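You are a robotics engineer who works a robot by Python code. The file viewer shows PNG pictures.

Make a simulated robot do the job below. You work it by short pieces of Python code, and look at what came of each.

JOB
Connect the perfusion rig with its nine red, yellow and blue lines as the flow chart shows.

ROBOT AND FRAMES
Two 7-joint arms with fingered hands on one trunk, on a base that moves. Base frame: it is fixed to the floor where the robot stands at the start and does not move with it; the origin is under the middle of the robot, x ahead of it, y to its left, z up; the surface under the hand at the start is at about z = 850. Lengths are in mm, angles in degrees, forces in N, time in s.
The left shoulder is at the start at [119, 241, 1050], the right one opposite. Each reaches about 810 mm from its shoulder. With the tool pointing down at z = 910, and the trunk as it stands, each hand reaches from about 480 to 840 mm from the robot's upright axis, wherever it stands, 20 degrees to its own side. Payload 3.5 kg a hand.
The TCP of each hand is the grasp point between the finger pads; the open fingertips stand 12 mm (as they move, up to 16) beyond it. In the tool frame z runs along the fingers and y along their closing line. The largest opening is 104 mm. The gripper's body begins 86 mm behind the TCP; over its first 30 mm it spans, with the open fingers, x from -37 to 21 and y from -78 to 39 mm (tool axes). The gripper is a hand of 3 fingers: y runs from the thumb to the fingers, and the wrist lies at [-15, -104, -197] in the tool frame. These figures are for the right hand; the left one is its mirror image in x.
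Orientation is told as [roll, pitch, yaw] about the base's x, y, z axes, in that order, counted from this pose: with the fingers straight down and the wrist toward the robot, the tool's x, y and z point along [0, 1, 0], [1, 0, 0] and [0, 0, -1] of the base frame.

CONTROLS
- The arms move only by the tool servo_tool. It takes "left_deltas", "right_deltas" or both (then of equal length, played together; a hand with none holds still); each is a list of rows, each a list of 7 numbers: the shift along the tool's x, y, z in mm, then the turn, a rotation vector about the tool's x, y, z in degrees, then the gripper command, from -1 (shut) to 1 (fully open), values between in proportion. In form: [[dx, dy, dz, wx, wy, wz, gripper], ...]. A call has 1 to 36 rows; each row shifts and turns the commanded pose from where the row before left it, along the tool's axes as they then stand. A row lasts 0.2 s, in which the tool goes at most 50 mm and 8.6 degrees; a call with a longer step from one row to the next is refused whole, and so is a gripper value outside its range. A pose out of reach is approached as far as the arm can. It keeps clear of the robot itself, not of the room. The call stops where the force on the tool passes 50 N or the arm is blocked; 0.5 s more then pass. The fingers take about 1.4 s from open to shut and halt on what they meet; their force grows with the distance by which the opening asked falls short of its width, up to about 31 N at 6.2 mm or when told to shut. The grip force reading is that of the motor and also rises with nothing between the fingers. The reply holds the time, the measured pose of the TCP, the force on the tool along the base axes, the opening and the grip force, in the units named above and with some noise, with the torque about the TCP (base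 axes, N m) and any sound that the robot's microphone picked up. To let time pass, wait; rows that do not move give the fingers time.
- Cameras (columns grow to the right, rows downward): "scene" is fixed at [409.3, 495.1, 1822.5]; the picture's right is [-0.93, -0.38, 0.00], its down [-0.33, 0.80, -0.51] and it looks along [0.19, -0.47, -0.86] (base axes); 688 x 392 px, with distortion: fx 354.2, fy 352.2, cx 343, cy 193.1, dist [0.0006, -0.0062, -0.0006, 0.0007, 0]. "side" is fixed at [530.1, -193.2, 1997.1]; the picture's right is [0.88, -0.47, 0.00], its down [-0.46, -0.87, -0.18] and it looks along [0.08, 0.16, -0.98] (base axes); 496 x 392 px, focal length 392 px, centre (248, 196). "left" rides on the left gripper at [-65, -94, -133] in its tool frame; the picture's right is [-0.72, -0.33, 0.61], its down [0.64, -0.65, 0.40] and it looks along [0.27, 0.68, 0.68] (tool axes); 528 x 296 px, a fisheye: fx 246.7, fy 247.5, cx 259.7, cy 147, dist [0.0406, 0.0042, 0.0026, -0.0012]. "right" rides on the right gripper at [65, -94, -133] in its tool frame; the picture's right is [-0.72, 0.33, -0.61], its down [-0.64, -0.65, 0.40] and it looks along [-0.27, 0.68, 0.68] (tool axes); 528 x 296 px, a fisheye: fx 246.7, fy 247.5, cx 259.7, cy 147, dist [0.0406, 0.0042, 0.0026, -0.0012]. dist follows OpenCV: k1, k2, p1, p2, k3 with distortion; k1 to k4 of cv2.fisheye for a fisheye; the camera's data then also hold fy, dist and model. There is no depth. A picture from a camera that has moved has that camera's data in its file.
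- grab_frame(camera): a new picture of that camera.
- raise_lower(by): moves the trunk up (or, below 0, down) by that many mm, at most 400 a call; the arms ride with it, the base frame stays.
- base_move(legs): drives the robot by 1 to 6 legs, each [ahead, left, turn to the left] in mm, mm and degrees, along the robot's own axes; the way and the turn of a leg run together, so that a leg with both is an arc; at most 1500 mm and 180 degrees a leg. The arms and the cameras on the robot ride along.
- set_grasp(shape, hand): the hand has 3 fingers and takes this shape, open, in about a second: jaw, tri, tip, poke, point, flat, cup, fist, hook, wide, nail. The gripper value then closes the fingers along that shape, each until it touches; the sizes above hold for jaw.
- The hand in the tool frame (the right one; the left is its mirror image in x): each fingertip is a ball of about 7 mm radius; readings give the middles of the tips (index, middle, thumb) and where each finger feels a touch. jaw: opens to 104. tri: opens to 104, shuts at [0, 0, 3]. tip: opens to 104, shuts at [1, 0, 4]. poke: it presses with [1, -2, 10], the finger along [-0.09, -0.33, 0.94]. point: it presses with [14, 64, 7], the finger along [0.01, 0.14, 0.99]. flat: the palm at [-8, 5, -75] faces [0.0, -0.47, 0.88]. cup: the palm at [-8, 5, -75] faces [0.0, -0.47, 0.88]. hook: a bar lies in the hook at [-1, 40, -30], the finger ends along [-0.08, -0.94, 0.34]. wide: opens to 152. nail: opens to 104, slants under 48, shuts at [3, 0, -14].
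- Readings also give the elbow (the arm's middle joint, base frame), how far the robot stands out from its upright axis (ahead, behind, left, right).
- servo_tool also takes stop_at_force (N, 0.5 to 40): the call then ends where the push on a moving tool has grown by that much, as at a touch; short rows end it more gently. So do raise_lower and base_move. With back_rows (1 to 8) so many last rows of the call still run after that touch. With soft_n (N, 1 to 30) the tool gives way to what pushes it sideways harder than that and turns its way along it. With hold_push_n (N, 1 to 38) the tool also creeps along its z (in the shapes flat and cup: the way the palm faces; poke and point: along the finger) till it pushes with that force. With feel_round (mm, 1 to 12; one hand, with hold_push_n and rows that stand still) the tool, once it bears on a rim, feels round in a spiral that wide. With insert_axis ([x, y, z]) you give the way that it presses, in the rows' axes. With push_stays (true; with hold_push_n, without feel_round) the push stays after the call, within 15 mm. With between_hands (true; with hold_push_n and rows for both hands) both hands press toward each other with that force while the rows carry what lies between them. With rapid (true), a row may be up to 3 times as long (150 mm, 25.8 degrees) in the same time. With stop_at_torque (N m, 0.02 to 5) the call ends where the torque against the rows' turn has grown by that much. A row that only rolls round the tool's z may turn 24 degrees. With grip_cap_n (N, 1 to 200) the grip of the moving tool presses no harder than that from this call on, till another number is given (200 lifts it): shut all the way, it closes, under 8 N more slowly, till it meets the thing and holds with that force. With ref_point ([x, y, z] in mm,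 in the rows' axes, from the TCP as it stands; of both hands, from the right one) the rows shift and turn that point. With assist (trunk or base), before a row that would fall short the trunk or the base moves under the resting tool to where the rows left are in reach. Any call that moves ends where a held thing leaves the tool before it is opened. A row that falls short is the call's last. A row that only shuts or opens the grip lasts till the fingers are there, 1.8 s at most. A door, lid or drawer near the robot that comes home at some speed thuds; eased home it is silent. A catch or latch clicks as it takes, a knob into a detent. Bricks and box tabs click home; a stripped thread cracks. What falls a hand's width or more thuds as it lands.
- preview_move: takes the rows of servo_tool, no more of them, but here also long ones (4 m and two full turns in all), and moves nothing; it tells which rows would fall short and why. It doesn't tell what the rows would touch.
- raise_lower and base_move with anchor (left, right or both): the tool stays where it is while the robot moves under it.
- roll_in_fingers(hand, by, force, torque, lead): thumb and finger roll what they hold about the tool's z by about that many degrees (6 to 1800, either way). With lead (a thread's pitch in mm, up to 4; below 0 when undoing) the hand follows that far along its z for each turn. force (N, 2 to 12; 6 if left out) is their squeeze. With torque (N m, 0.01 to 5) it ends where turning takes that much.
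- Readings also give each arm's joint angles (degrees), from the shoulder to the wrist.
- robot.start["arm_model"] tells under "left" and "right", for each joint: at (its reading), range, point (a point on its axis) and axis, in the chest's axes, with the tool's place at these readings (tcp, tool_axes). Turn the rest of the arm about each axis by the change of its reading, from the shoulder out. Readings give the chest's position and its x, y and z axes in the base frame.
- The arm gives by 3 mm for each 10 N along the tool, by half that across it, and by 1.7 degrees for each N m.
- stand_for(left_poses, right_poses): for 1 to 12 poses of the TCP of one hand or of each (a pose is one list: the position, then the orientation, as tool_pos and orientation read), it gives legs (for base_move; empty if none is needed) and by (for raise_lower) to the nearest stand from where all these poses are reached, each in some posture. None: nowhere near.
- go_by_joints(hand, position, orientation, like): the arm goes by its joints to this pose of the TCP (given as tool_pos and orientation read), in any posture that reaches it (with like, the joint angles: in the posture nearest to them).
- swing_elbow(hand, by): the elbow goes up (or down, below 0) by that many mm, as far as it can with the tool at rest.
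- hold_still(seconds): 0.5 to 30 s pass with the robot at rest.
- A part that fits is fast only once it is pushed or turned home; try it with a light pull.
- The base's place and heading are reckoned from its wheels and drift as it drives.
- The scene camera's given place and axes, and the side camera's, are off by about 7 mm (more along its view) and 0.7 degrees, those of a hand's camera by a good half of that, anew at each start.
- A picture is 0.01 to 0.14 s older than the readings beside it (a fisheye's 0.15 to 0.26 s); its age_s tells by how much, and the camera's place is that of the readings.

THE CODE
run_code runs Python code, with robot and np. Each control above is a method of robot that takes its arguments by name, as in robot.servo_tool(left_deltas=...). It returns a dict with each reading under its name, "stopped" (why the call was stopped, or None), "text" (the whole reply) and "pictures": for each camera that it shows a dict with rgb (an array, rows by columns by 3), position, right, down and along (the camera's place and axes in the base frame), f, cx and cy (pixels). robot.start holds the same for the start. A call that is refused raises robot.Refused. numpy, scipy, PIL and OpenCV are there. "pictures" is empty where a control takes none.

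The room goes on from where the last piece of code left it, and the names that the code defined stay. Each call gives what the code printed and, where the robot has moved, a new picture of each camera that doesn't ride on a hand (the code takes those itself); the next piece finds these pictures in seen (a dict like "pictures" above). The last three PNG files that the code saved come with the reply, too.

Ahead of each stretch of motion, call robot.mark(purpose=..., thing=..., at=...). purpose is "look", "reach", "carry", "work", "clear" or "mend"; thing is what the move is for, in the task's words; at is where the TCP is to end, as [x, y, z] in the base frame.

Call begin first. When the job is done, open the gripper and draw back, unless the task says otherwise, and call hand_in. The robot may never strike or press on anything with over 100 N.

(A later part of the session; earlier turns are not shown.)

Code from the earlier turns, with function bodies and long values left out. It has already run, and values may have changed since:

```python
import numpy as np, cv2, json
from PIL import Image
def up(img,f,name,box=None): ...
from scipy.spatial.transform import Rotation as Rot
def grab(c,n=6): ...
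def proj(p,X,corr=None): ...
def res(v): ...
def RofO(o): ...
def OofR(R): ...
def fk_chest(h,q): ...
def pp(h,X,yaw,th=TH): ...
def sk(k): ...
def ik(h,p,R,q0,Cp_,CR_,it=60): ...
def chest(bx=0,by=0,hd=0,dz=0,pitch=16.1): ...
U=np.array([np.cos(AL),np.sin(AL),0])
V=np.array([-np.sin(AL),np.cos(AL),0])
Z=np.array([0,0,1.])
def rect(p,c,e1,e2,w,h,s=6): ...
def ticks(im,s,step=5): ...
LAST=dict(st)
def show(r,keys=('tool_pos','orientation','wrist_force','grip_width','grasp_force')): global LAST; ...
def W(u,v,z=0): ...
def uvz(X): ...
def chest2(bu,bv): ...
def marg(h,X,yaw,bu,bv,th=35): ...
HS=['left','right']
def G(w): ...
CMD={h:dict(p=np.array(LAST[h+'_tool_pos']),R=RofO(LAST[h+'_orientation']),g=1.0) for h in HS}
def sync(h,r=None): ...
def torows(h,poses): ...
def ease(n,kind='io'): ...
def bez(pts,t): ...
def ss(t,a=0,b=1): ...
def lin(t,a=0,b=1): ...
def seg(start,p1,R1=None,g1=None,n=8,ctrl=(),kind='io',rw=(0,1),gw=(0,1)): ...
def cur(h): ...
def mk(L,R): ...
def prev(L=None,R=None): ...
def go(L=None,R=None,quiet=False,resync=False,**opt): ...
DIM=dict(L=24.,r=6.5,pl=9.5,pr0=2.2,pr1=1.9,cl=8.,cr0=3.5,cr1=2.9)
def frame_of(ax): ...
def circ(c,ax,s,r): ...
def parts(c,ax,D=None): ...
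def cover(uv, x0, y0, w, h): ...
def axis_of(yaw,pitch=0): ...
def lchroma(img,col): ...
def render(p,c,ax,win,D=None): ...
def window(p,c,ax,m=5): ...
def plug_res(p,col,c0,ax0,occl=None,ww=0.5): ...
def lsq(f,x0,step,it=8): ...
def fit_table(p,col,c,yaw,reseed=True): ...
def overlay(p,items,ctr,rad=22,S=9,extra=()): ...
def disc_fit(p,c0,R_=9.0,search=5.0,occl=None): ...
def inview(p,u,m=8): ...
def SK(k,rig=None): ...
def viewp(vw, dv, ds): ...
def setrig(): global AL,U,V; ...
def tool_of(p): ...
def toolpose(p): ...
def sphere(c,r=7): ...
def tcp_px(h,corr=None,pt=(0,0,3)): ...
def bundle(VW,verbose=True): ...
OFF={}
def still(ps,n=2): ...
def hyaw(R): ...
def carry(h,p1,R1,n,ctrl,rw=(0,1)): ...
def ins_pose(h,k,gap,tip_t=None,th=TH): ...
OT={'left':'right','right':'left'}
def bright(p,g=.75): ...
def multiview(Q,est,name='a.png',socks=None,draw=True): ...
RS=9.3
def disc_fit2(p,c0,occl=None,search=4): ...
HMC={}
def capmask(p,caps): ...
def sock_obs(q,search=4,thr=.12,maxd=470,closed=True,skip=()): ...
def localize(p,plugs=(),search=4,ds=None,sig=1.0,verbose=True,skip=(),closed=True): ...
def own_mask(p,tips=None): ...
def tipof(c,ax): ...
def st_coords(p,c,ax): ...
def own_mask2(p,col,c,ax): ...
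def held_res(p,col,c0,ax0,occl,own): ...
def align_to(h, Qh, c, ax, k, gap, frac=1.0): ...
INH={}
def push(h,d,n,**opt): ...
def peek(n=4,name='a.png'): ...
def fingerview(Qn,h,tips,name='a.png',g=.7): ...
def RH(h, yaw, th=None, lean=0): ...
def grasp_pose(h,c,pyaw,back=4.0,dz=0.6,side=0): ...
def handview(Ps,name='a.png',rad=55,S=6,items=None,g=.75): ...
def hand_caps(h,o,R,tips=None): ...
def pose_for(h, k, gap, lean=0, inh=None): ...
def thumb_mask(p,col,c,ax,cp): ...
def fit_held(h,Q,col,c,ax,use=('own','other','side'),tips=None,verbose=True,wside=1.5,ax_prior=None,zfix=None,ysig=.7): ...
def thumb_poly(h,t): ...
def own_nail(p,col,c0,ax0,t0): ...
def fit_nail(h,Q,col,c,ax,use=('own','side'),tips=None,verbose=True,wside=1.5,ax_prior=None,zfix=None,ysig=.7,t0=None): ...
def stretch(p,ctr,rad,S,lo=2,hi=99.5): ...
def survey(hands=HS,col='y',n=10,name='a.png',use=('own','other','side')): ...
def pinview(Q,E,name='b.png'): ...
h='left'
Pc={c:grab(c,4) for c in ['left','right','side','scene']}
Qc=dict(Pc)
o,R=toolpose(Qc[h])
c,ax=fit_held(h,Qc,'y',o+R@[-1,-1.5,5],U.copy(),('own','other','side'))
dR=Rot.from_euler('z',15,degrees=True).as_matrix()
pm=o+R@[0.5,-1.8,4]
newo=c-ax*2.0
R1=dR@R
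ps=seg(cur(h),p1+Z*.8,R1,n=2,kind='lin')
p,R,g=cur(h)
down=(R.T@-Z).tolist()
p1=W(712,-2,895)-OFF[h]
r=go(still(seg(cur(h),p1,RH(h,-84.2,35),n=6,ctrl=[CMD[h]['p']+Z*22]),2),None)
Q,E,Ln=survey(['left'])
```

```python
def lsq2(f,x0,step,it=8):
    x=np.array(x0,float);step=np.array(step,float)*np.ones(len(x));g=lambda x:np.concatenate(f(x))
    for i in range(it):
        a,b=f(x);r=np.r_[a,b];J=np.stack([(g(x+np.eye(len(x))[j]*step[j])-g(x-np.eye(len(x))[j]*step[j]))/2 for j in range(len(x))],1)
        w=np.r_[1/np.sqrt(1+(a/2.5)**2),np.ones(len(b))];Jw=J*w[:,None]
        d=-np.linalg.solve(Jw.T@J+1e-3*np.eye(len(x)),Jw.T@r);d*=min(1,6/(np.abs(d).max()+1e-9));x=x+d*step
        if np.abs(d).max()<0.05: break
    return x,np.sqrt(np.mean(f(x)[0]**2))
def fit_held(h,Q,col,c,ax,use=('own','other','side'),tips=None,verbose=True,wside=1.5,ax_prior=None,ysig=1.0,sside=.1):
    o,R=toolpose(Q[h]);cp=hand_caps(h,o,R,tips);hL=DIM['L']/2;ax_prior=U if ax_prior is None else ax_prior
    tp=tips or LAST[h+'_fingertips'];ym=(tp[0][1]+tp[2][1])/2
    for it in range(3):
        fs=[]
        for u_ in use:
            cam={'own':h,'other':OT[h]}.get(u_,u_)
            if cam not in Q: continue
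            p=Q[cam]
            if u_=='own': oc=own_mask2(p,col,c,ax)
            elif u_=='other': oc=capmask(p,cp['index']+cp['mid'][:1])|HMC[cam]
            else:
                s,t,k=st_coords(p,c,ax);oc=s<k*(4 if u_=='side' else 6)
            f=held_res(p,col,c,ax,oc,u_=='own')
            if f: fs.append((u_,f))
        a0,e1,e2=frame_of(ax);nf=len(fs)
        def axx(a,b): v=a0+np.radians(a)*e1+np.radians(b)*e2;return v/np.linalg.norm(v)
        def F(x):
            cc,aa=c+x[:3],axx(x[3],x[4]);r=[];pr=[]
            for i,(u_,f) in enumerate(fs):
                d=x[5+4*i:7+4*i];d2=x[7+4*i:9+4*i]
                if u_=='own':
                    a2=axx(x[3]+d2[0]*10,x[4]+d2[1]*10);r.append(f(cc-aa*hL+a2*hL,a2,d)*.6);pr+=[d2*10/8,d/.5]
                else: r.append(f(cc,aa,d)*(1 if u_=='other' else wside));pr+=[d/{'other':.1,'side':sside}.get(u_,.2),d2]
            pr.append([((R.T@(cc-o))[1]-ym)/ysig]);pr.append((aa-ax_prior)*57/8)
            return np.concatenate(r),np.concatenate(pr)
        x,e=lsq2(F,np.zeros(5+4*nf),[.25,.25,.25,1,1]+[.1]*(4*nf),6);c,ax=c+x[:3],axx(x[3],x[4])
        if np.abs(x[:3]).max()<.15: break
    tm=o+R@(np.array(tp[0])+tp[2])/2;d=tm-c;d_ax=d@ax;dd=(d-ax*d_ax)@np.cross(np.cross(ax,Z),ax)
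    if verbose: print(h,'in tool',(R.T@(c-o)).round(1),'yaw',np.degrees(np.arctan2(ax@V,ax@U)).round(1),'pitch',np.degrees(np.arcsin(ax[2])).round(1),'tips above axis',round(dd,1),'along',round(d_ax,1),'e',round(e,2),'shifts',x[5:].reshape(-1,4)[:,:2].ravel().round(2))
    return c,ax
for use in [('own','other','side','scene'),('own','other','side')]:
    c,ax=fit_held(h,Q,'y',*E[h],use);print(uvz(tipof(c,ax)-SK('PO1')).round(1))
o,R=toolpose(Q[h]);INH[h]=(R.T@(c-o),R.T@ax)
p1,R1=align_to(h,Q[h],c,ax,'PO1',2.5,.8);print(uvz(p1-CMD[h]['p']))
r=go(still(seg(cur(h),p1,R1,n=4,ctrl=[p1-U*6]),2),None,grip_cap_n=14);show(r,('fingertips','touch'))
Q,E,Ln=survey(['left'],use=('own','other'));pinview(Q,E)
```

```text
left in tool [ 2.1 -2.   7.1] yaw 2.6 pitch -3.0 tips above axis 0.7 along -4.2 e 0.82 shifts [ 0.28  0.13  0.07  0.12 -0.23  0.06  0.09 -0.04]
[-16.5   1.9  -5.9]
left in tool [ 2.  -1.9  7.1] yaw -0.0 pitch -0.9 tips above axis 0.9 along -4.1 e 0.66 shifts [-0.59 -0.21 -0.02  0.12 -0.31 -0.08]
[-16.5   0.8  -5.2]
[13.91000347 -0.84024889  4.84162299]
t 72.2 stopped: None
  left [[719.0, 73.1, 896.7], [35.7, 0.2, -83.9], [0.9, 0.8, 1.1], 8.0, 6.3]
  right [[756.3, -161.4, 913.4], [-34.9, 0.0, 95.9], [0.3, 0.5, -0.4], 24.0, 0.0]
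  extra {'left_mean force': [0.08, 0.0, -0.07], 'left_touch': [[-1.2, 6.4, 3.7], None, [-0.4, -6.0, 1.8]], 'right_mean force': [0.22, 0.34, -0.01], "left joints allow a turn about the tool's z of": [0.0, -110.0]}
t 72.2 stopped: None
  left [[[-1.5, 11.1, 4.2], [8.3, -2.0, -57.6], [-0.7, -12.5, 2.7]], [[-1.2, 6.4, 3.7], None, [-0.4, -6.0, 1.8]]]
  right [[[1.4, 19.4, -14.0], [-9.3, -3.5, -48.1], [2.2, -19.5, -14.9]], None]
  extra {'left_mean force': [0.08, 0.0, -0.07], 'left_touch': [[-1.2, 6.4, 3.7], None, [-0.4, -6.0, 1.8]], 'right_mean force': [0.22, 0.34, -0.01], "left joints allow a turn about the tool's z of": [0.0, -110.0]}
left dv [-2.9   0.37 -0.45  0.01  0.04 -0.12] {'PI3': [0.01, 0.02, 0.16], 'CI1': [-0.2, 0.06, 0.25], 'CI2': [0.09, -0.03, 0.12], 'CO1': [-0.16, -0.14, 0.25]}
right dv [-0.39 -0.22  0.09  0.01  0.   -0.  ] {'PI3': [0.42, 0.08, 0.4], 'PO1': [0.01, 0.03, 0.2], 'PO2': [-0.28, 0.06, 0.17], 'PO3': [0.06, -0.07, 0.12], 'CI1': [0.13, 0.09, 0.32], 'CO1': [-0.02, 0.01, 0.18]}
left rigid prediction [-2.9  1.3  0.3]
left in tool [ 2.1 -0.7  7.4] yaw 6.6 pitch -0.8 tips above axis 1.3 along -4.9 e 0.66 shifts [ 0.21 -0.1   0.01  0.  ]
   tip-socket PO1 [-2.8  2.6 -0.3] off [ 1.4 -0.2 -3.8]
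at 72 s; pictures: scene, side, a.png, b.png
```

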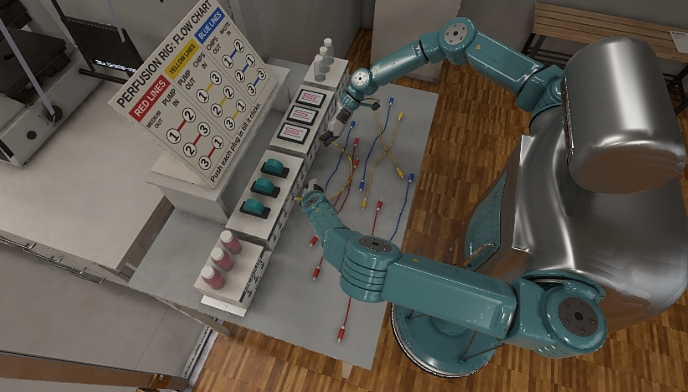

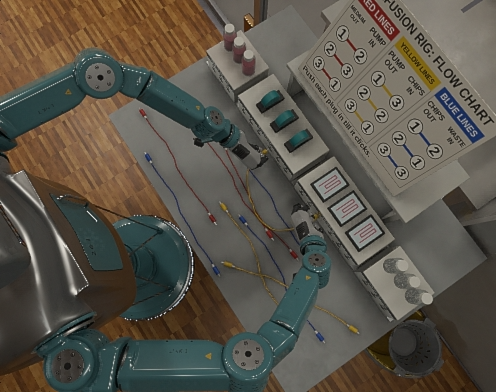

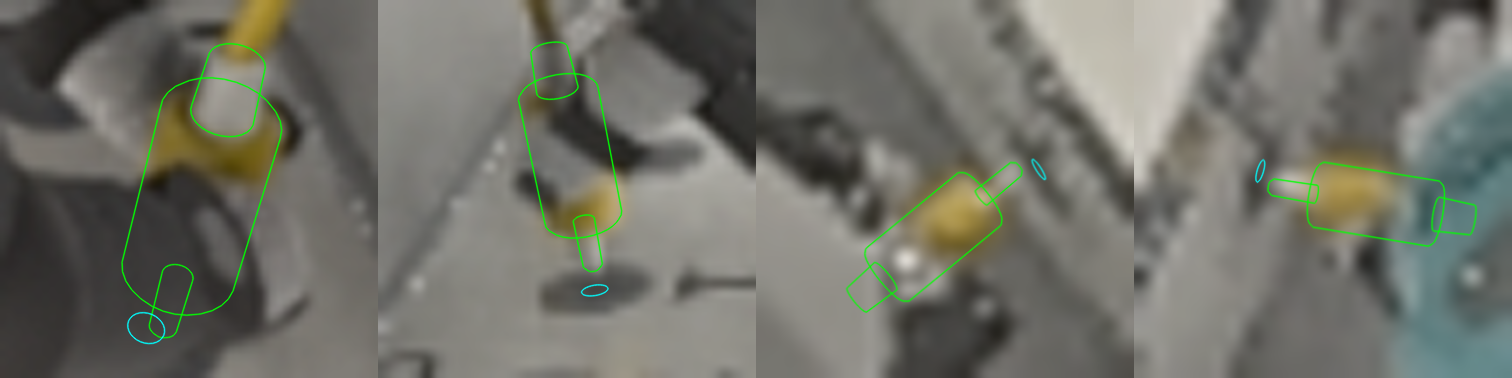

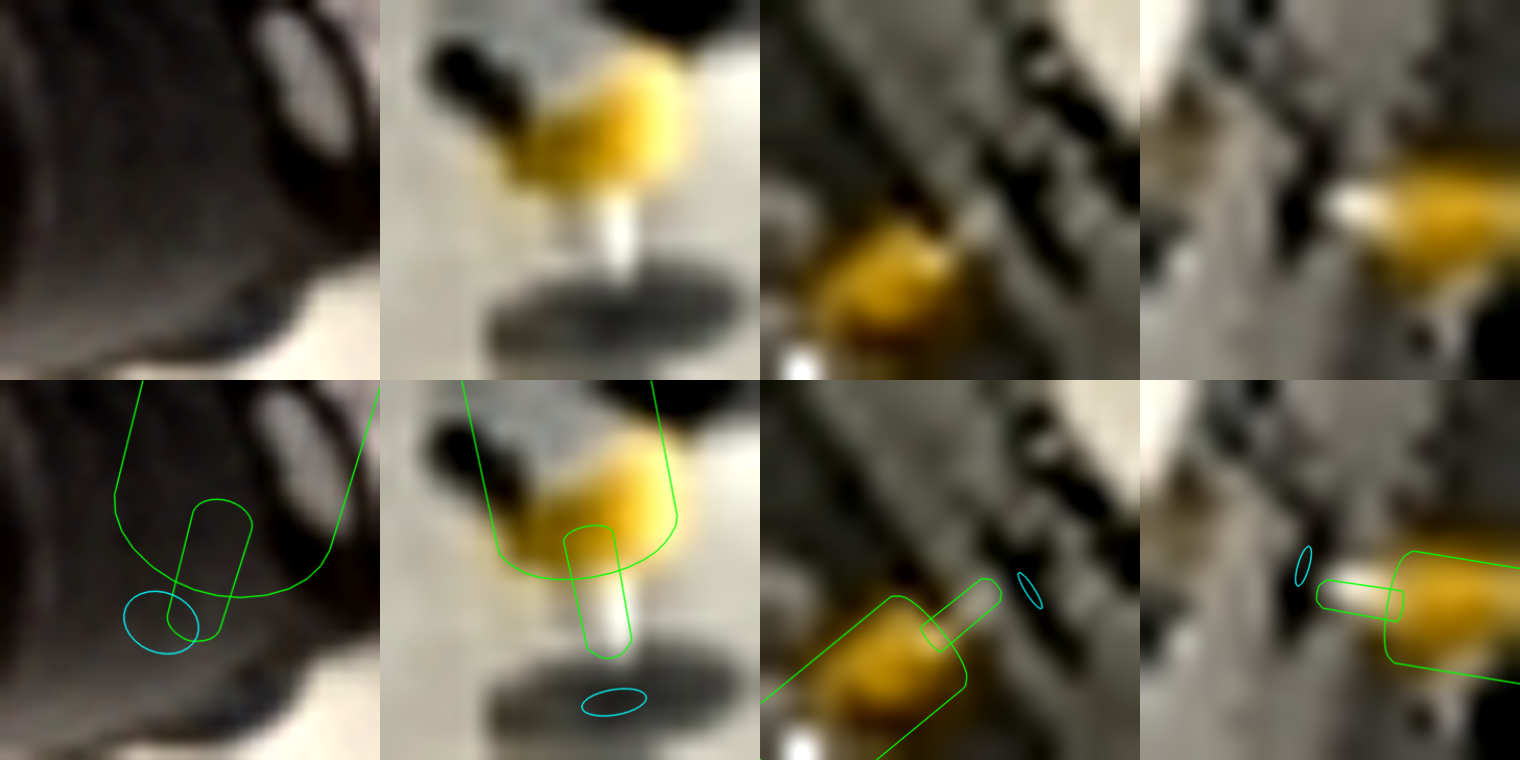

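```python
for use in [('own','other','side'),('own','other','scene'),('own','other','side','scene')]:
    c,ax=fit_held(h,Q,'y',*E[h],use);print(uvz(tipof(c,ax)-SK('PO1')).round(1))
ims=[]
for cam in ('side','scene'):
    im=rect(stretch(Q[cam],proj(Q[cam],c),10,1,1,99.9),SK('PO1')-U*12,-V,-U,44,50,14);ims.append(ticks(im,14,2))
Image.fromarray(np.hstack(ims)).save('a.png')
```

```text
left in tool [ 2.1 -0.7  7.3] yaw 4.3 pitch -0.4 tips above axis 1.3 along -4.8 e 1.0 shifts [-0.09 -0.47 -0.02  0.01 -0.02 -0.11]
[-2.8  1.7 -0. ]
left in tool [ 2.  -0.4  7.3] yaw 6.7 pitch -1.1 tips above axis 1.2 along -4.7 e 0.86 shifts [ 0.51  0.31  0.04  0.01  0.17 -0.27]
[-3.   2.3 -0.3]
left in tool [ 2.1 -0.6  7.3] yaw 5.8 pitch -1.3 tips above axis 1.1 along -4.8 e 1.11 shifts [ 0.42 -0.18  0.01  0.   -0.   -0.09  0.21 -0.26]
[-2.9  2.2 -0.3]
at 72 s; pictures: a.png
```

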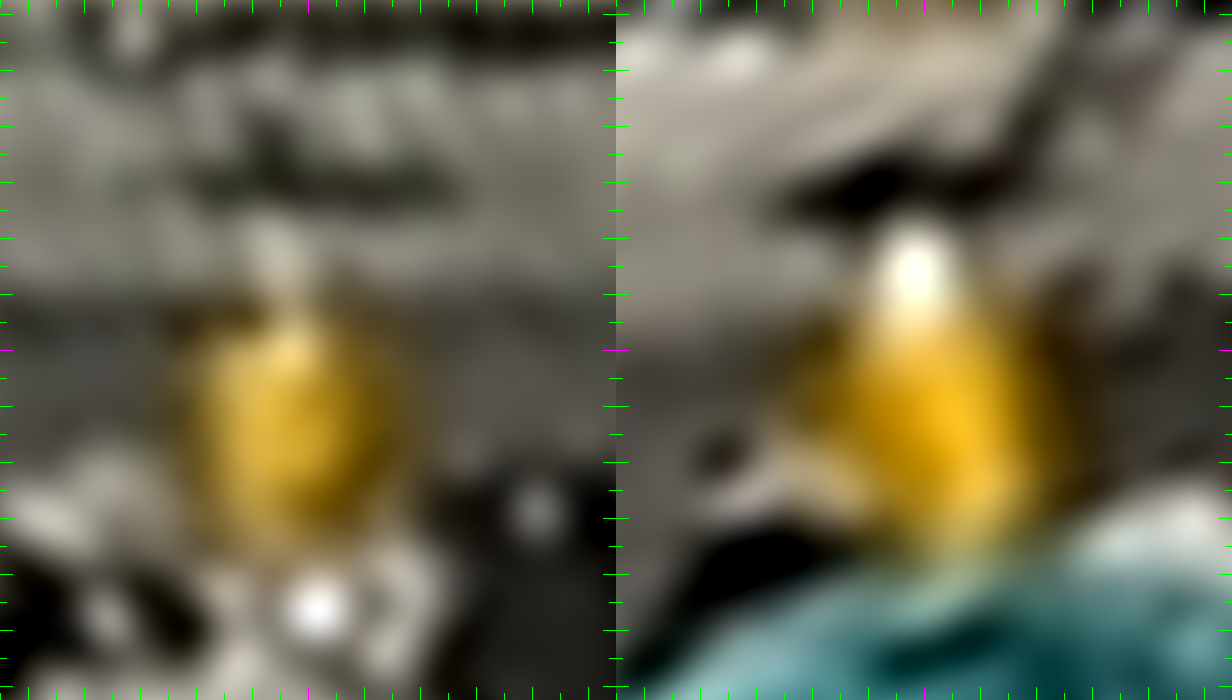

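```python
c=c+W(0,-.5,.2);o,R=toolpose(Q[h]);INH[h]=(R.T@(c-o),R.T@ax)
p1,R1=align_to(h,Q[h],c,ax,'PO1',1.7,.4);print(uvz(p1-CMD[h]['p']));g=-1
robot.mark(purpose='work',thing='yellow plug into pump OUT 1',at=(p1+11*U).tolist())
ps=[(p1,R1,g)]+[(p1+U*u_,R1,g) for u_ in (1,2,3,4,5,6,7)]
r=go(ps,None,stop_at_force=3);show(r,('fingertips','touch','ft_torque'))
Q,E,Ln=survey(['left'],use=('own','other'));pinview(Q,E)
```

```text
[ 1.05722731 -0.58978196 -0.13019151]
t 74.6 stopped: stopped in row 8 (left hand): the force on the tool changed by as much as was asked; the commanded pose now lies on the row's line, as far along as the tool got
  left [[726.6, 72.5, 897.0], [36.1, 0.4, -86.3], [-0.7, 0.2, -0.2], 6.6, 13.1]
  right [[756.2, -161.3, 913.4], [-34.9, 0.0, 95.9], [-0.6, -0.3, -0.2], 24.0, 0.1]
  extra {'left_touch': [[-1.3, 6.0, 4.0], None, [-1.6, -5.9, 3.5]], "left joints allow a turn about the tool's z of": [0.0, -100.0], 'stopped in row 8 (left hand)': "the force on the tool changed by as much as was asked; the commanded pose now lies on the row's line, as far along as the tool got"}
t 74.6 stopped: stopped in row 8 (left hand): the force on the tool changed by as much as was asked; the commanded pose now lies on the row's line, as far along as the tool got
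  left [[[-0.3, 9.6, 4.8], [8.3, -2.0, -57.6], [-0.8, -11.6, 2.3]], [[-1.3, 6.0, 4.0], None, [-1.6, -5.9, 3.5]], [0.03, 0.01, 0.03]]
  right [[[1.4, 19.4, -14.0], [-9.3, -3.5, -48.1], [2.2, -19.5, -14.9]], None, [0.0, 0.0, 0.01]]
  extra {'left_touch': [[-1.3, 6.0, 4.0], None, [-1.6, -5.9, 3.5]], "left joints allow a turn about the tool's z of": [0.0, -100.0], 'stopped in row 8 (left hand)': "the force on the tool changed by as much as was asked; the commanded pose now lies on the row's line, as far along as the tool got"}
left dv [-0.65 -0.95  0.14  0.05  0.01 -0.09] {'PI3': [-0.02, 0.0, 0.15], 'CI1': [-0.2, 0.03, 0.25], 'CI2': [0.1, -0.05, 0.12], 'CO1': [-0.11, 0.05, 0.25]}
right dv [-0.29 -0.45 -0.    0.01  0.01 -0.01] {'PO1': [0.1, 0.01, 0.29], 'PO2': [-0.27, 0.04, 0.17], 'PO3': [0.1, -0.04, 0.13], 'CI1': [0.12, 0.13, 0.32], 'CO1': [-0.04, 0.0, 0.18]}
left rigid prediction [ 3.8 -1.4  0.3]
left in tool [ 1.  -0.2  6.3] yaw 0.4 pitch 1.8 tips above axis 1.4 along -2.8 e 0.56 shifts [-0.32 -0.03 -0.01  0.01]
   tip-socket PO1 [ 2.4 -2.4  1.1] off [ 1.9 -1.3 -0.2]
at 75 s; pictures: scene, side, a.png, b.png
```

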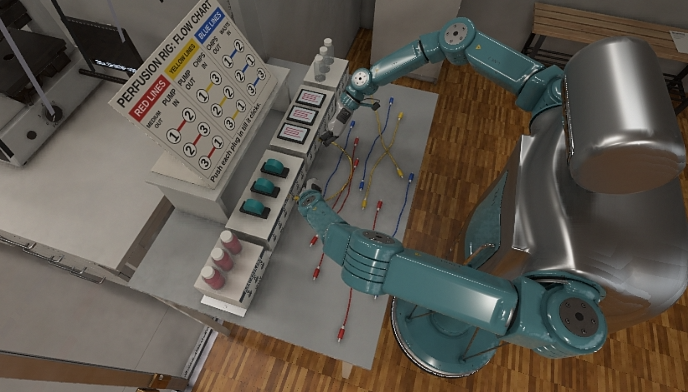

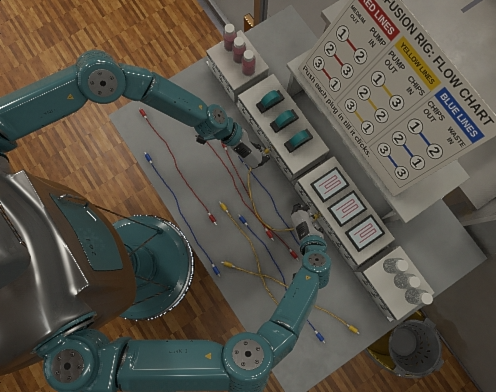

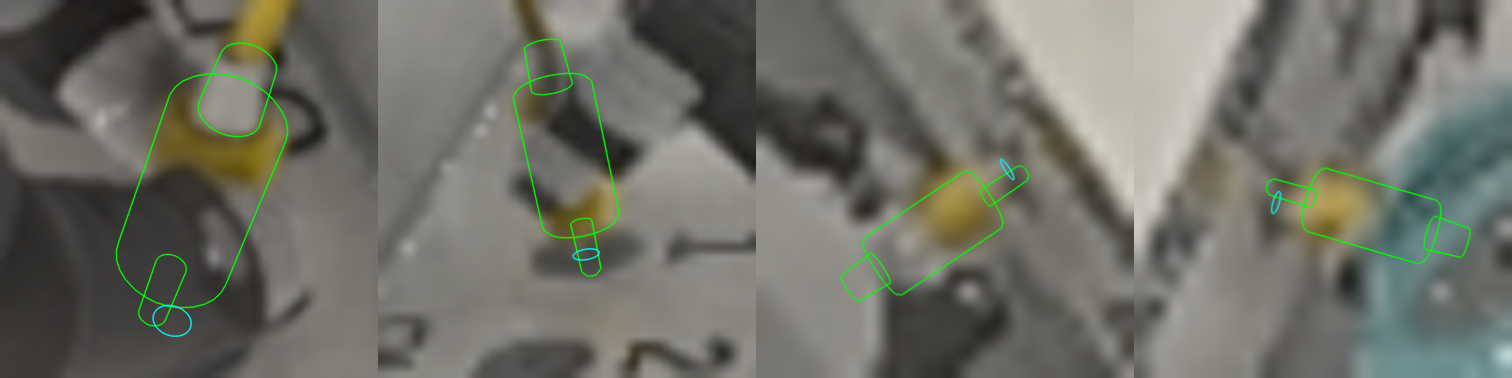

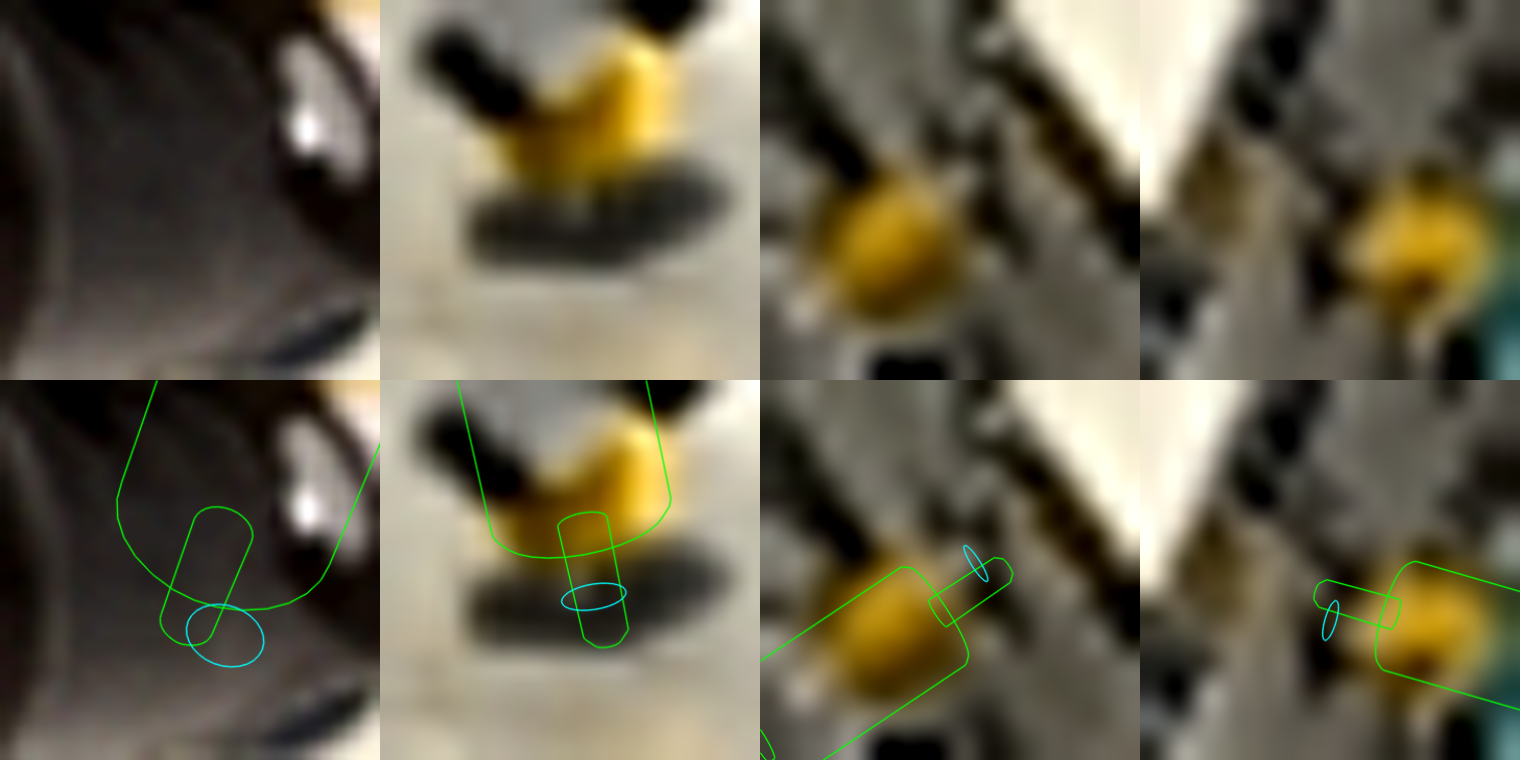

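```python
r=push('left',U*12,8,stop_at_force=16,grip_cap_n=20);show(r,('fingertips',))
Q,E,Ln=survey(['left'],use=('own','other'),n=6)
```

```text
t 76.5 None
left moved [ 4.1 -1.2  0.1] F [-15.4   2.2   2. ] T [0.03, 0.04, 0.03] w 6.5 g 19.8 [[-2.2, 6.1, 3.2], None, [-2.8, -6.0, 2.6]]
{}
t 76.5 stopped: None
  left [[[-0.3, 9.6, 4.8], [8.3, -2.0, -57.6], [-5.1, -10.5, 2.1]]]
  right [[[1.4, 19.4, -14.0], [-9.3, -3.5, -48.1], [2.2, -19.5, -14.9]]]
  extra {'left_touch': [[-2.2, 6.1, 3.2], None, [-2.8, -6.0, 2.6]], "left joints allow a turn about the tool's z of": [0.0, -110.0]}
left dv [-0.26 -1.24 -0.11 -0.01  0.01 -0.03] {'PI3': [-0.0, -0.01, 0.12]}
right dv [-0.15 -0.23 -0.71  0.07  0.03 -0.06] {'PO2': [-0.16, 0.01, 0.19], 'PO3': [0.12, 0.0, 0.13], 'CI1': [0.07, 0.19, 0.35], 'CO1': [-0.09, -0.05, 0.19]}
left rigid prediction [10.6 -3.3 -1.6]
left in tool [0.3 0.5 5. ] yaw -3.0 pitch 2.2 tips above axis -0.3 along -3.4 e 0.68 shifts [ 0.6  -0.42  0.05  0.03]
   tip-socket PO1 [ 7.9 -6.1  0.2] off [-3.1 -3.5 -1.8]
at 76 s; pictures: scene, side, a.png
```

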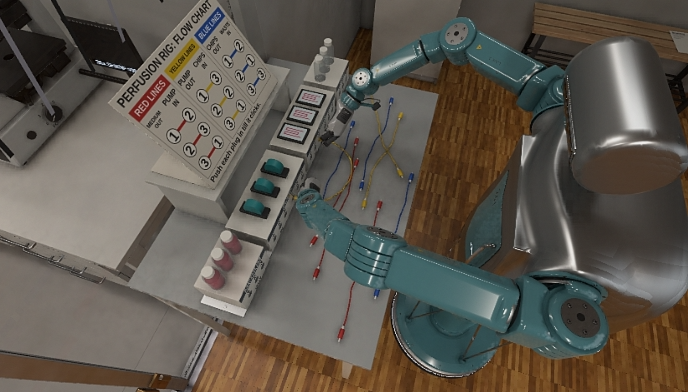

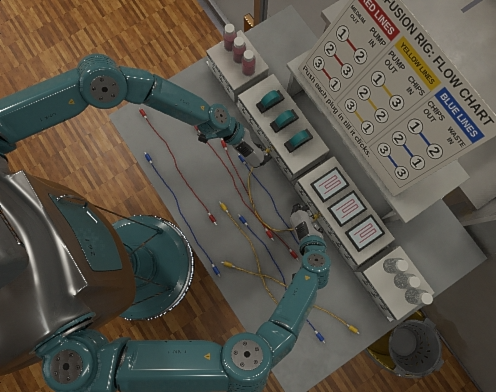

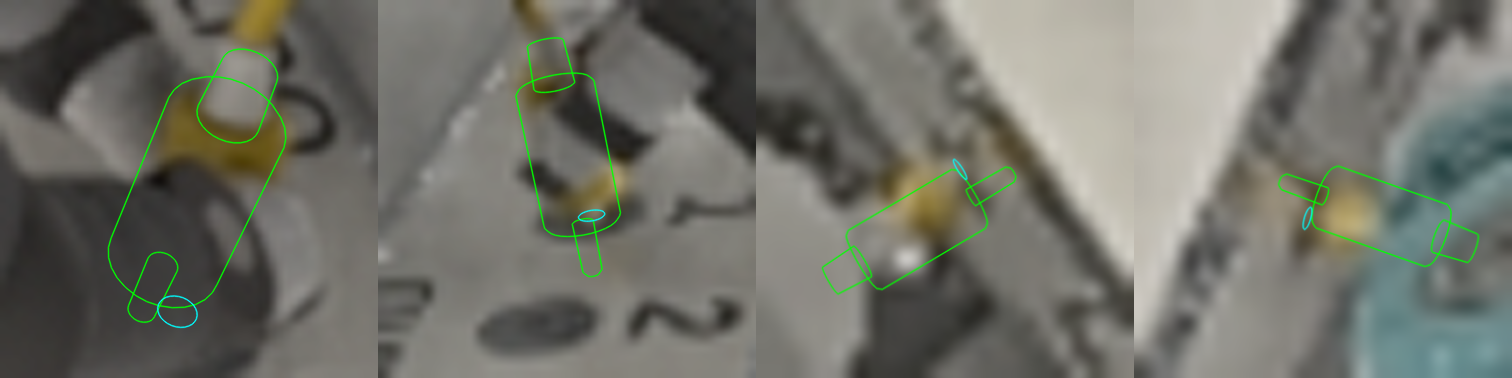

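```python
Pz={c:grab(c,16) for c in ['left','right','side','scene']}
for k in Pz: Q[k]=dict(Q[k]);Q[k]['rgb']=Pz[k]['rgb']
c0=SK('PO1')-U*11.9;rows=[[],[]]
for cam,rad in (('left',30),('right',16),('side',10),('scene',10)):
    u=proj(Q[cam],c0);q=stretch(Q[cam],u,rad,1,1,99.9)
    for j in (0,1): rows[j].append(cv2.resize(overlay(q,[(c0,U)] if j else [],u,rad,int(200/rad),extra=[circ(SK('PO1'),U,0,RS)] if j else []),(390,390)))
Image.fromarray(np.vstack([np.hstack(x) for x in rows])).save('a.png')
print(LAST['left_joint angles'],LAST['left_orientation'])
```

```text
[97.4, -1.1, -144.3, 58.6, 45.1, 8.3, 25.4] [35.6, 0.2, -86.5]
at 76 s; pictures: a.png
```

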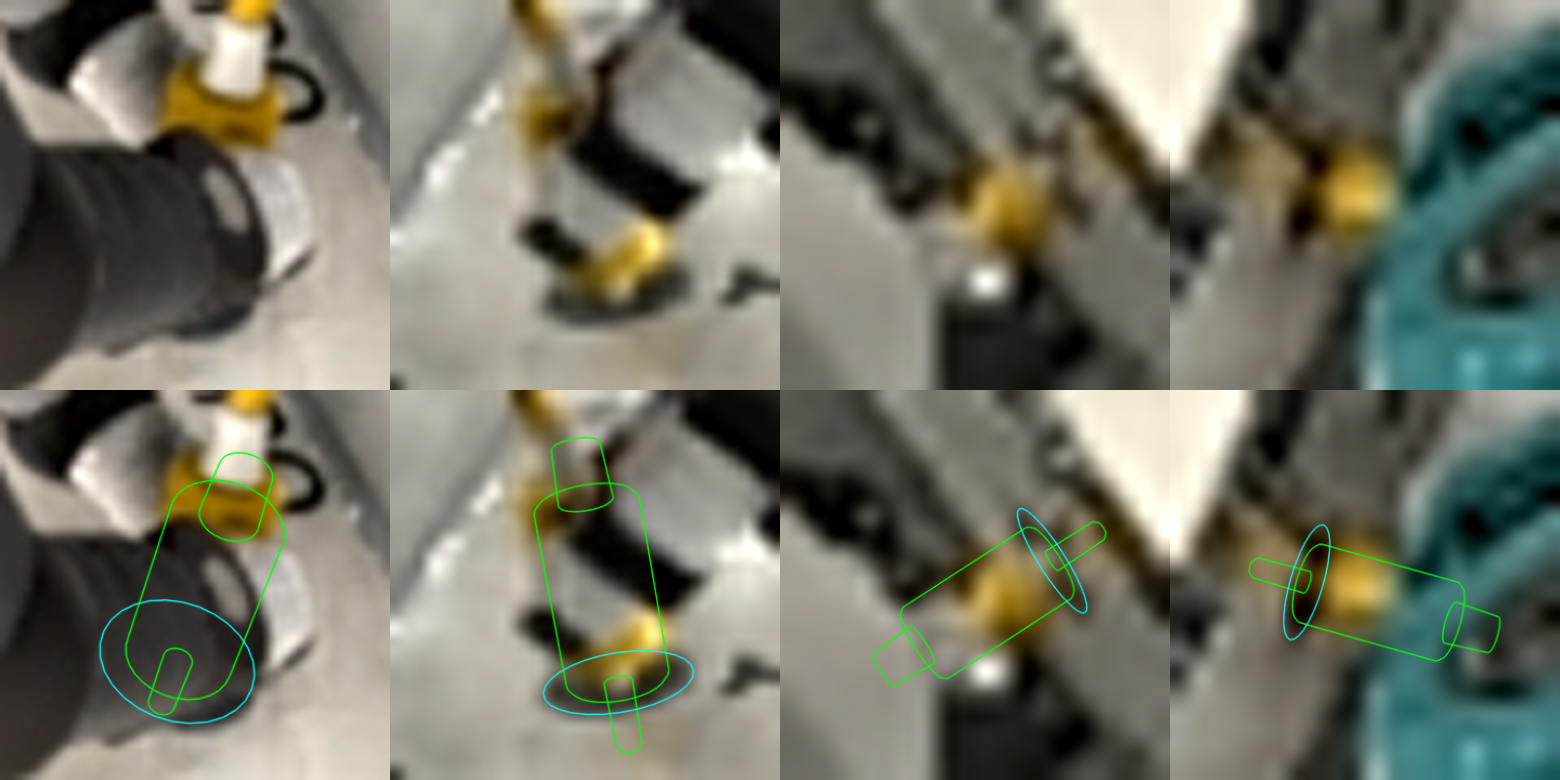

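```python
r=push('left',W(2,3,1.5),4,stop_at_force=8);show(r,('fingertips',))
```

```text
t 77.5 None
left moved [0.1 1.4 0.8] F [-15.9  -1.5   1.2] T [0.0, 0.03, -0.01] w 6.8 g 20.7 [[-2.3, 6.5, 4.0], None, [-2.7, -5.9, 2.6]]
{}
t 77.5 stopped: None
  left [[[-0.3, 9.6, 4.8], [8.3, -2.0, -57.6], [-2.5, -10.4, 1.7]]]
  right [[[1.4, 19.4, -14.0], [-9.3, -3.5, -48.1], [2.2, -19.5, -14.9]]]
  extra {'left_touch': [[-2.3, 6.5, 4.0], None, [-2.7, -5.9, 2.6]], "left joints allow a turn about the tool's z of": [0.0, -110.0]}
at 78 s; pictures: scene, side
```

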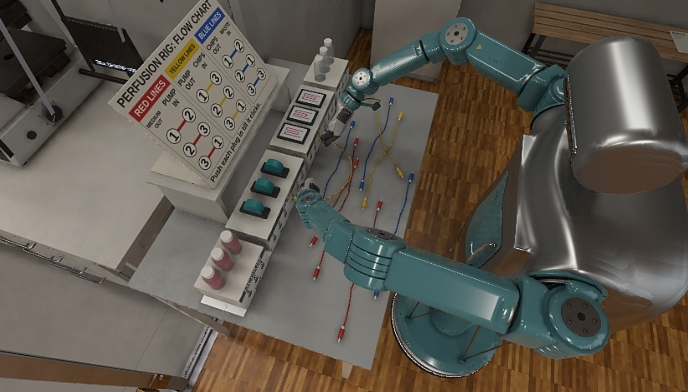

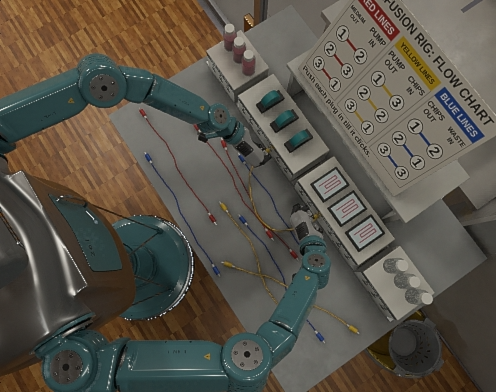

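```python
r=push('left',W(4.5,-.7,.6),4,stop_at_force=8,grip_cap_n=24);show(r,('fingertips',))
```

```text
t 78.8 None
left moved [2.5 0.2 1.1] F [-18.6   0.7   0.4] T [0.05, 0.11, -0.04] w 6.8 g 23.9 [[-2.3, 6.2, 4.6], None, [-5.3, -6.0, 1.8]]
{}
t 78.8 stopped: None
  left [[[-0.3, 9.6, 4.8], [8.3, -2.0, -57.6], [-6.6, -9.7, 2.3]]]
  right [[[1.4, 19.4, -14.0], [-9.3, -3.5, -48.1], [2.2, -19.5, -14.9]]]
  extra {'left_touch': [[-2.3, 6.2, 4.6], None, [-5.3, -6.0, 1.8]], "left joints allow a turn about the tool's z of": [30.0, -130.0]}
at 79 s; pictures: scene, side
```

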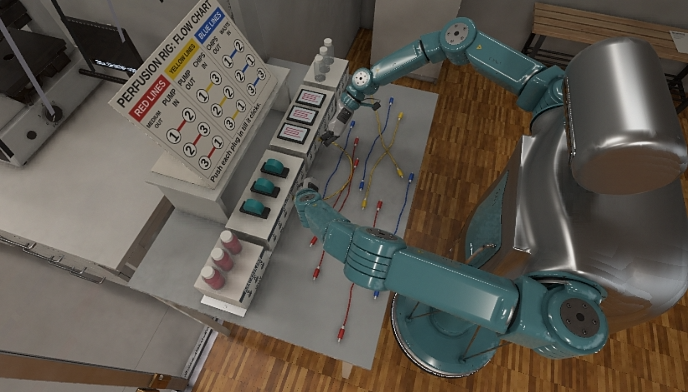

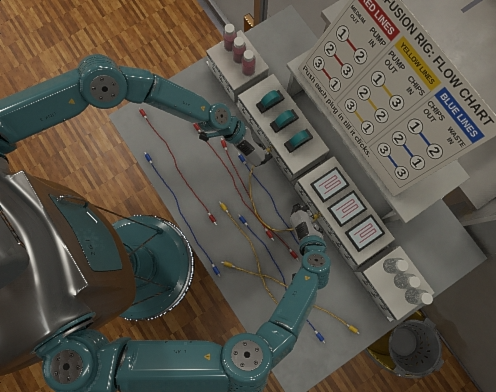

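```python
def seatview(h,k,name='a.png',n=12):
    Pz={c:grab(c,n) for c in ['left','right','side','scene']};Qn=dict(Pz)
    for kk in HS: Qn[kk]=localize(Pz[kk],[])['q']
    c0=SK(k)-U*11.9;rows=[[],[]]
    for cam,rad in ((h,30),(OT[h],16),('side',10),('scene',10)):
        u=proj(Qn[cam],c0);q=stretch(Qn[cam],u,rad,1,1,99.9)
        for j in (0,1): rows[j].append(cv2.resize(overlay(q,[(c0,U)] if j else [],u,rad,int(200/rad),extra=[circ(SK(k),U,0,RS)] if j else []),(390,390)))
    Image.fromarray(np.vstack([np.hstack(x) for x in rows])).save(name);return Qn
Q=seatview('left','PO1')
up(np.vstack([bright(Q['left'])['rgb'],bright(Q['right'])['rgb']]),2.8,'c.png')
```

```text
left dv [-2.57  0.44  0.19  0.06  0.02 -0.1 ] {'PI3': [0.01, 0.03, 0.15], 'CI1': [-0.05, -0.01, 0.12], 'CI2': [-0.01, -0.06, 0.13], 'CO1': [0.36, 0.06, 0.25]}
right dv [-0.32 -0.27 -0.51  0.07  0.03 -0.05] {'PO2': [-0.2, 0.05, 0.21], 'PO3': [0.12, -0.02, 0.13], 'CI1': [0.04, 0.19, 0.33], 'CO1': [-0.09, -0.04, 0.2]}
at 79 s; pictures: a.png, c.png
```

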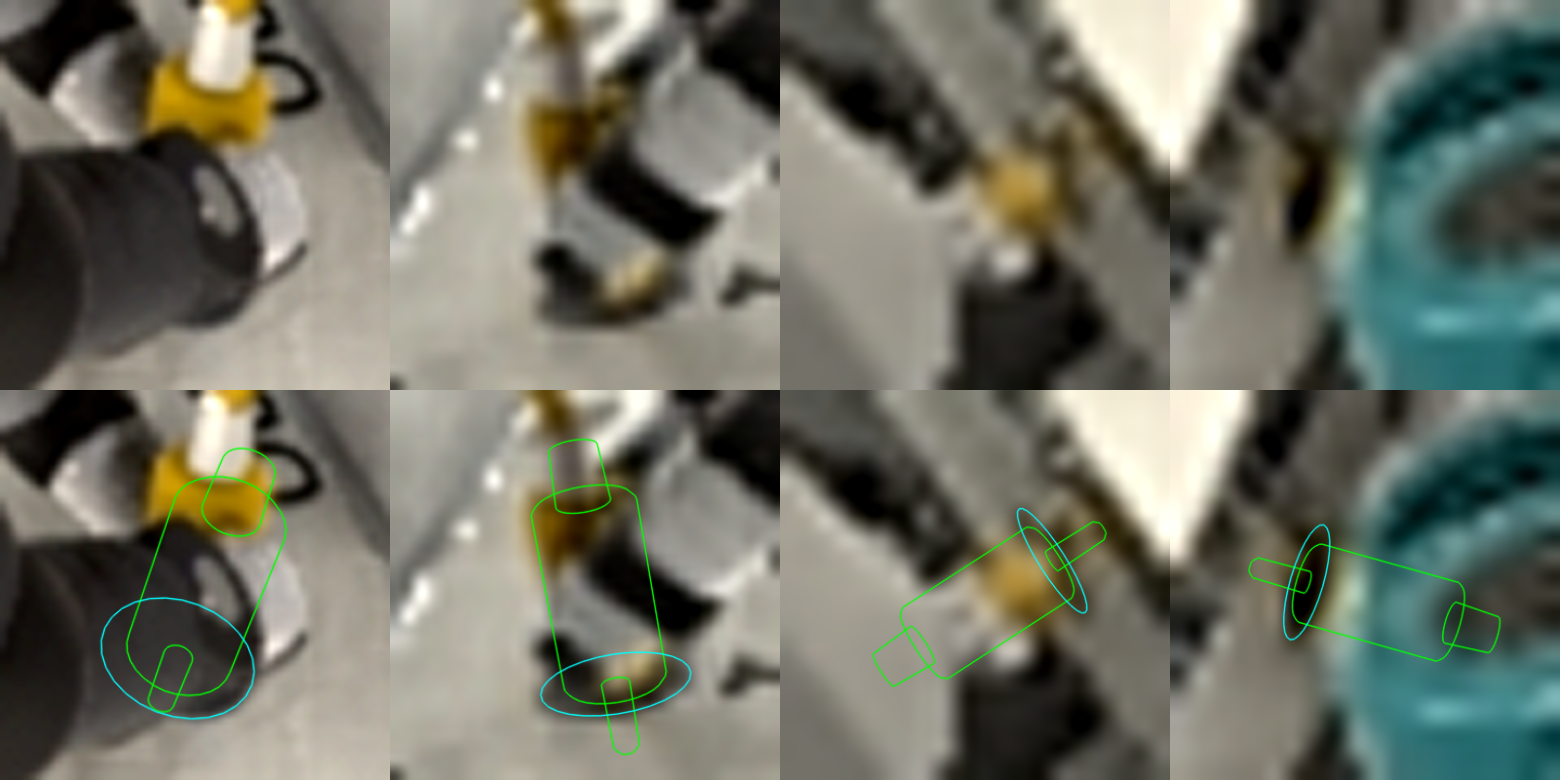

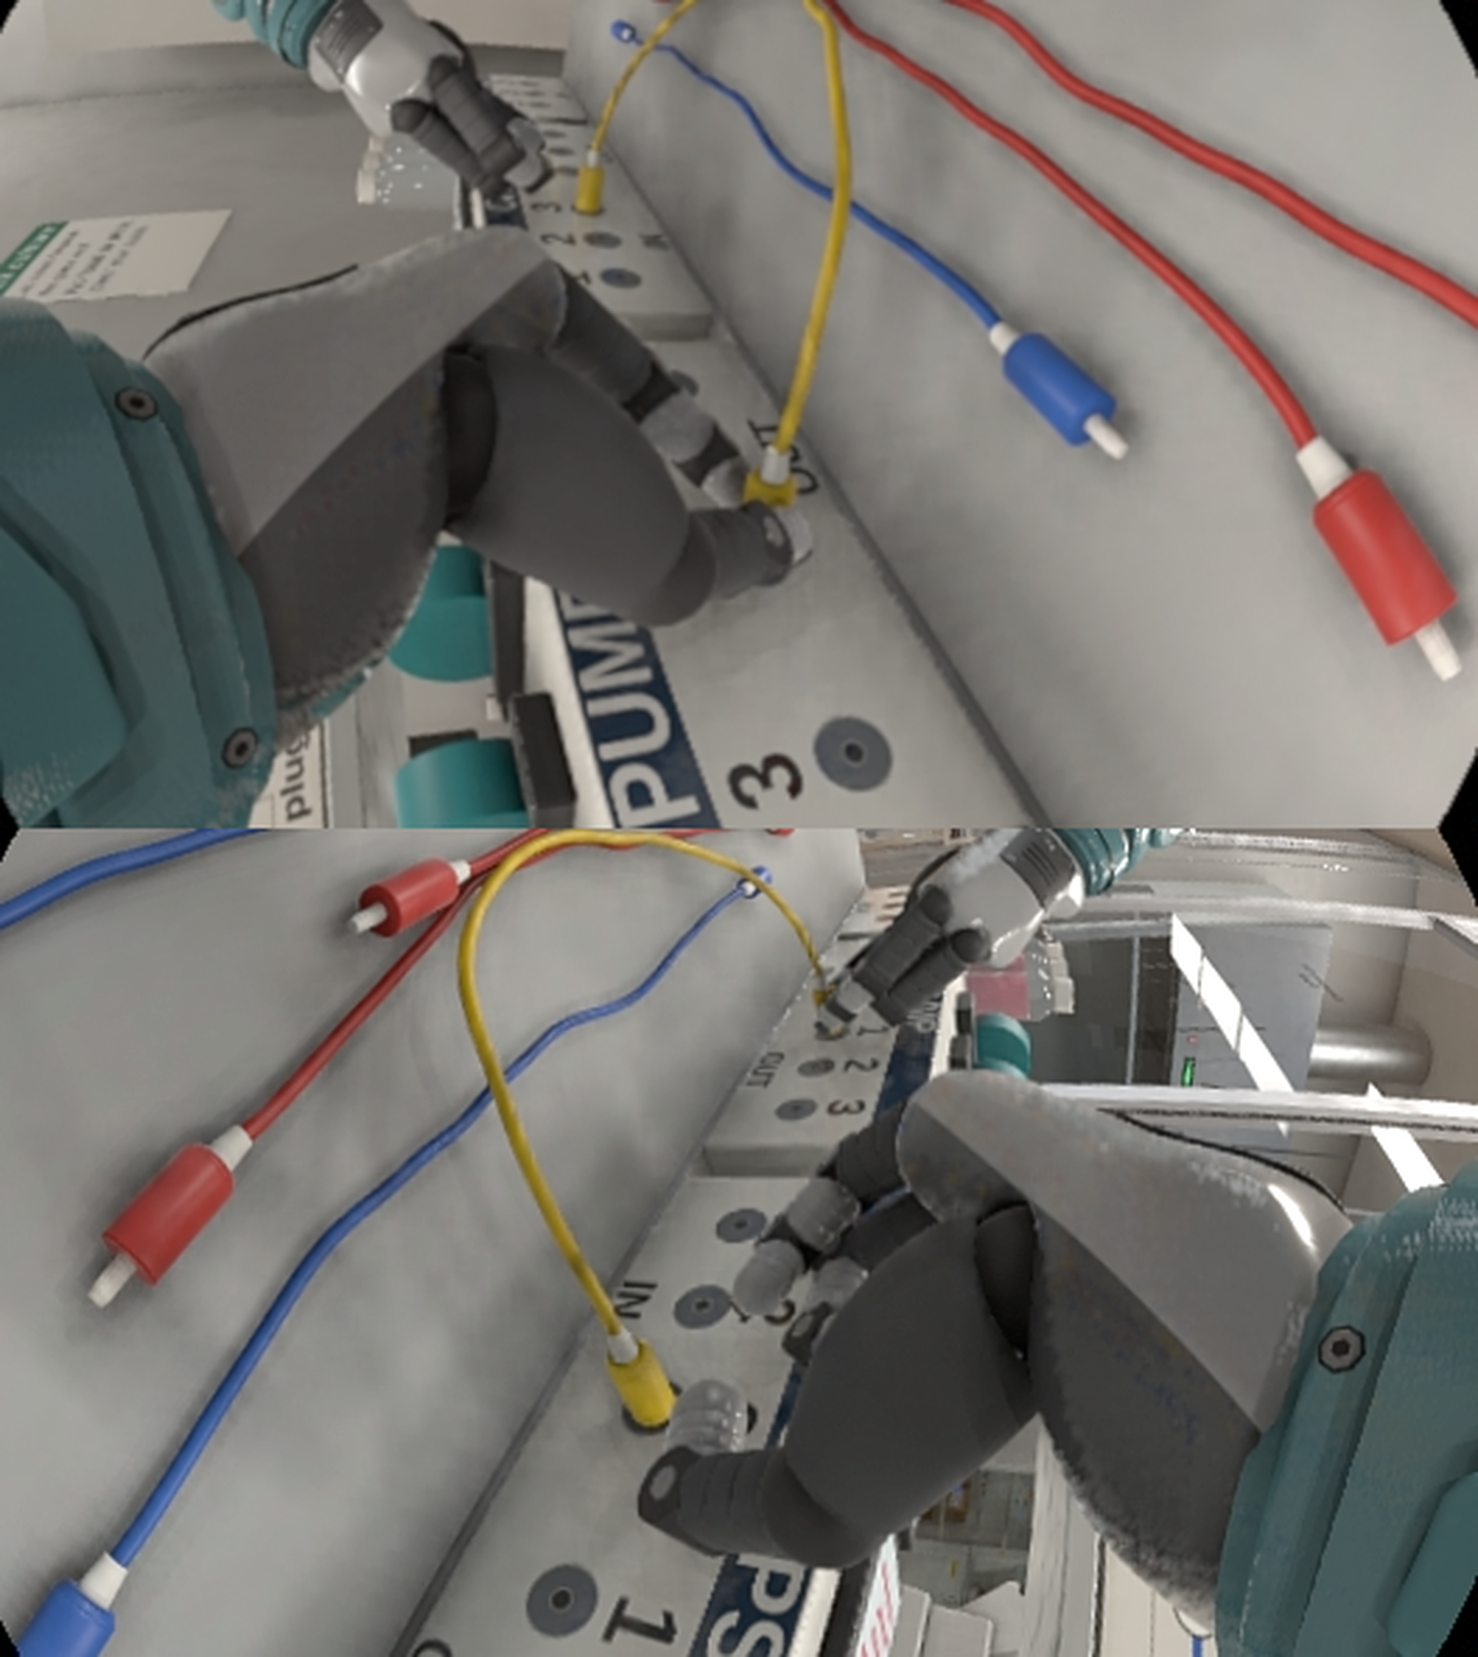

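```python
p,R,g=cur(h);R1=Rot.from_euler('z',-10,degrees=True).as_matrix()@R
ps=seg(cur(h),p+W(-1,4.5,0),R1,n=5,kind='lin');_=prev(ps,None)
r=go(ps,None);print(uvz(r['left_wrist_force']).round(1));show(r,('fingertips','joint angles'))
Q=seatview('left','PO1',n=6)
```

```text
left_deltas 5 max step 0.9 2.0
every row is in reach
left fingertips at the last pose, as now bent (base frame): [[743.0, 72.0, 895.0], [716.0, 87.0, 951.0], [740.0, 92.0, 894.0]]
t 80.2 stopped: None
  left [[736.4, 77.7, 898.9], [35.4, 0.1, -96.5], [-9.5, -5.4, 0.5], 6.1, 23.6]
  right [[755.4, -162.6, 913.2], [-35.0, -0.1, 95.9], [-0.3, 0.3, 0.3], 24.0, 0.0]
  extra {'left_touch': [[-1.1, 6.9, 3.5], None, [-5.3, -4.2, 2.1]], "left joints allow a turn about the tool's z of": [20.0, -120.0], 'heard': 'snap'}
[-10.   -4.4   0.5]
t 80.2 stopped: None
  left [[[-0.4, 11.3, 4.2], [8.3, -2.0, -57.6], [-6.0, -10.0, 2.3]], [93.6, 1.0, -139.8, 49.3, 17.5, 22.2, 41.4]]
  right [[[1.4, 19.4, -14.0], [-9.3, -3.5, -48.1], [2.2, -19.5, -14.9]], [95.1, 40.5, -127.7, 66.2, -7.3, 26.4, 45.1]]
  extra {'left_touch': [[-1.1, 6.9, 3.5], None, [-5.3, -4.2, 2.1]], "left joints allow a turn about the tool's z of": [20.0, -120.0], 'heard': 'snap'}
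left dv [-1.48 -1.38 -1.22 -0.01  0.04 -0.04] {'PI3': [0.01, -0.02, 0.14]}
right dv [-0.4   0.24 -0.94  0.04  0.03 -0.03] {'PO3': [0.02, 0.02, 0.14], 'CI1': [0.06, 0.02, 0.31], 'CO1': [-0.05, -0.03, 0.18]}
at 80 s; pictures: scene, side, a.png
```

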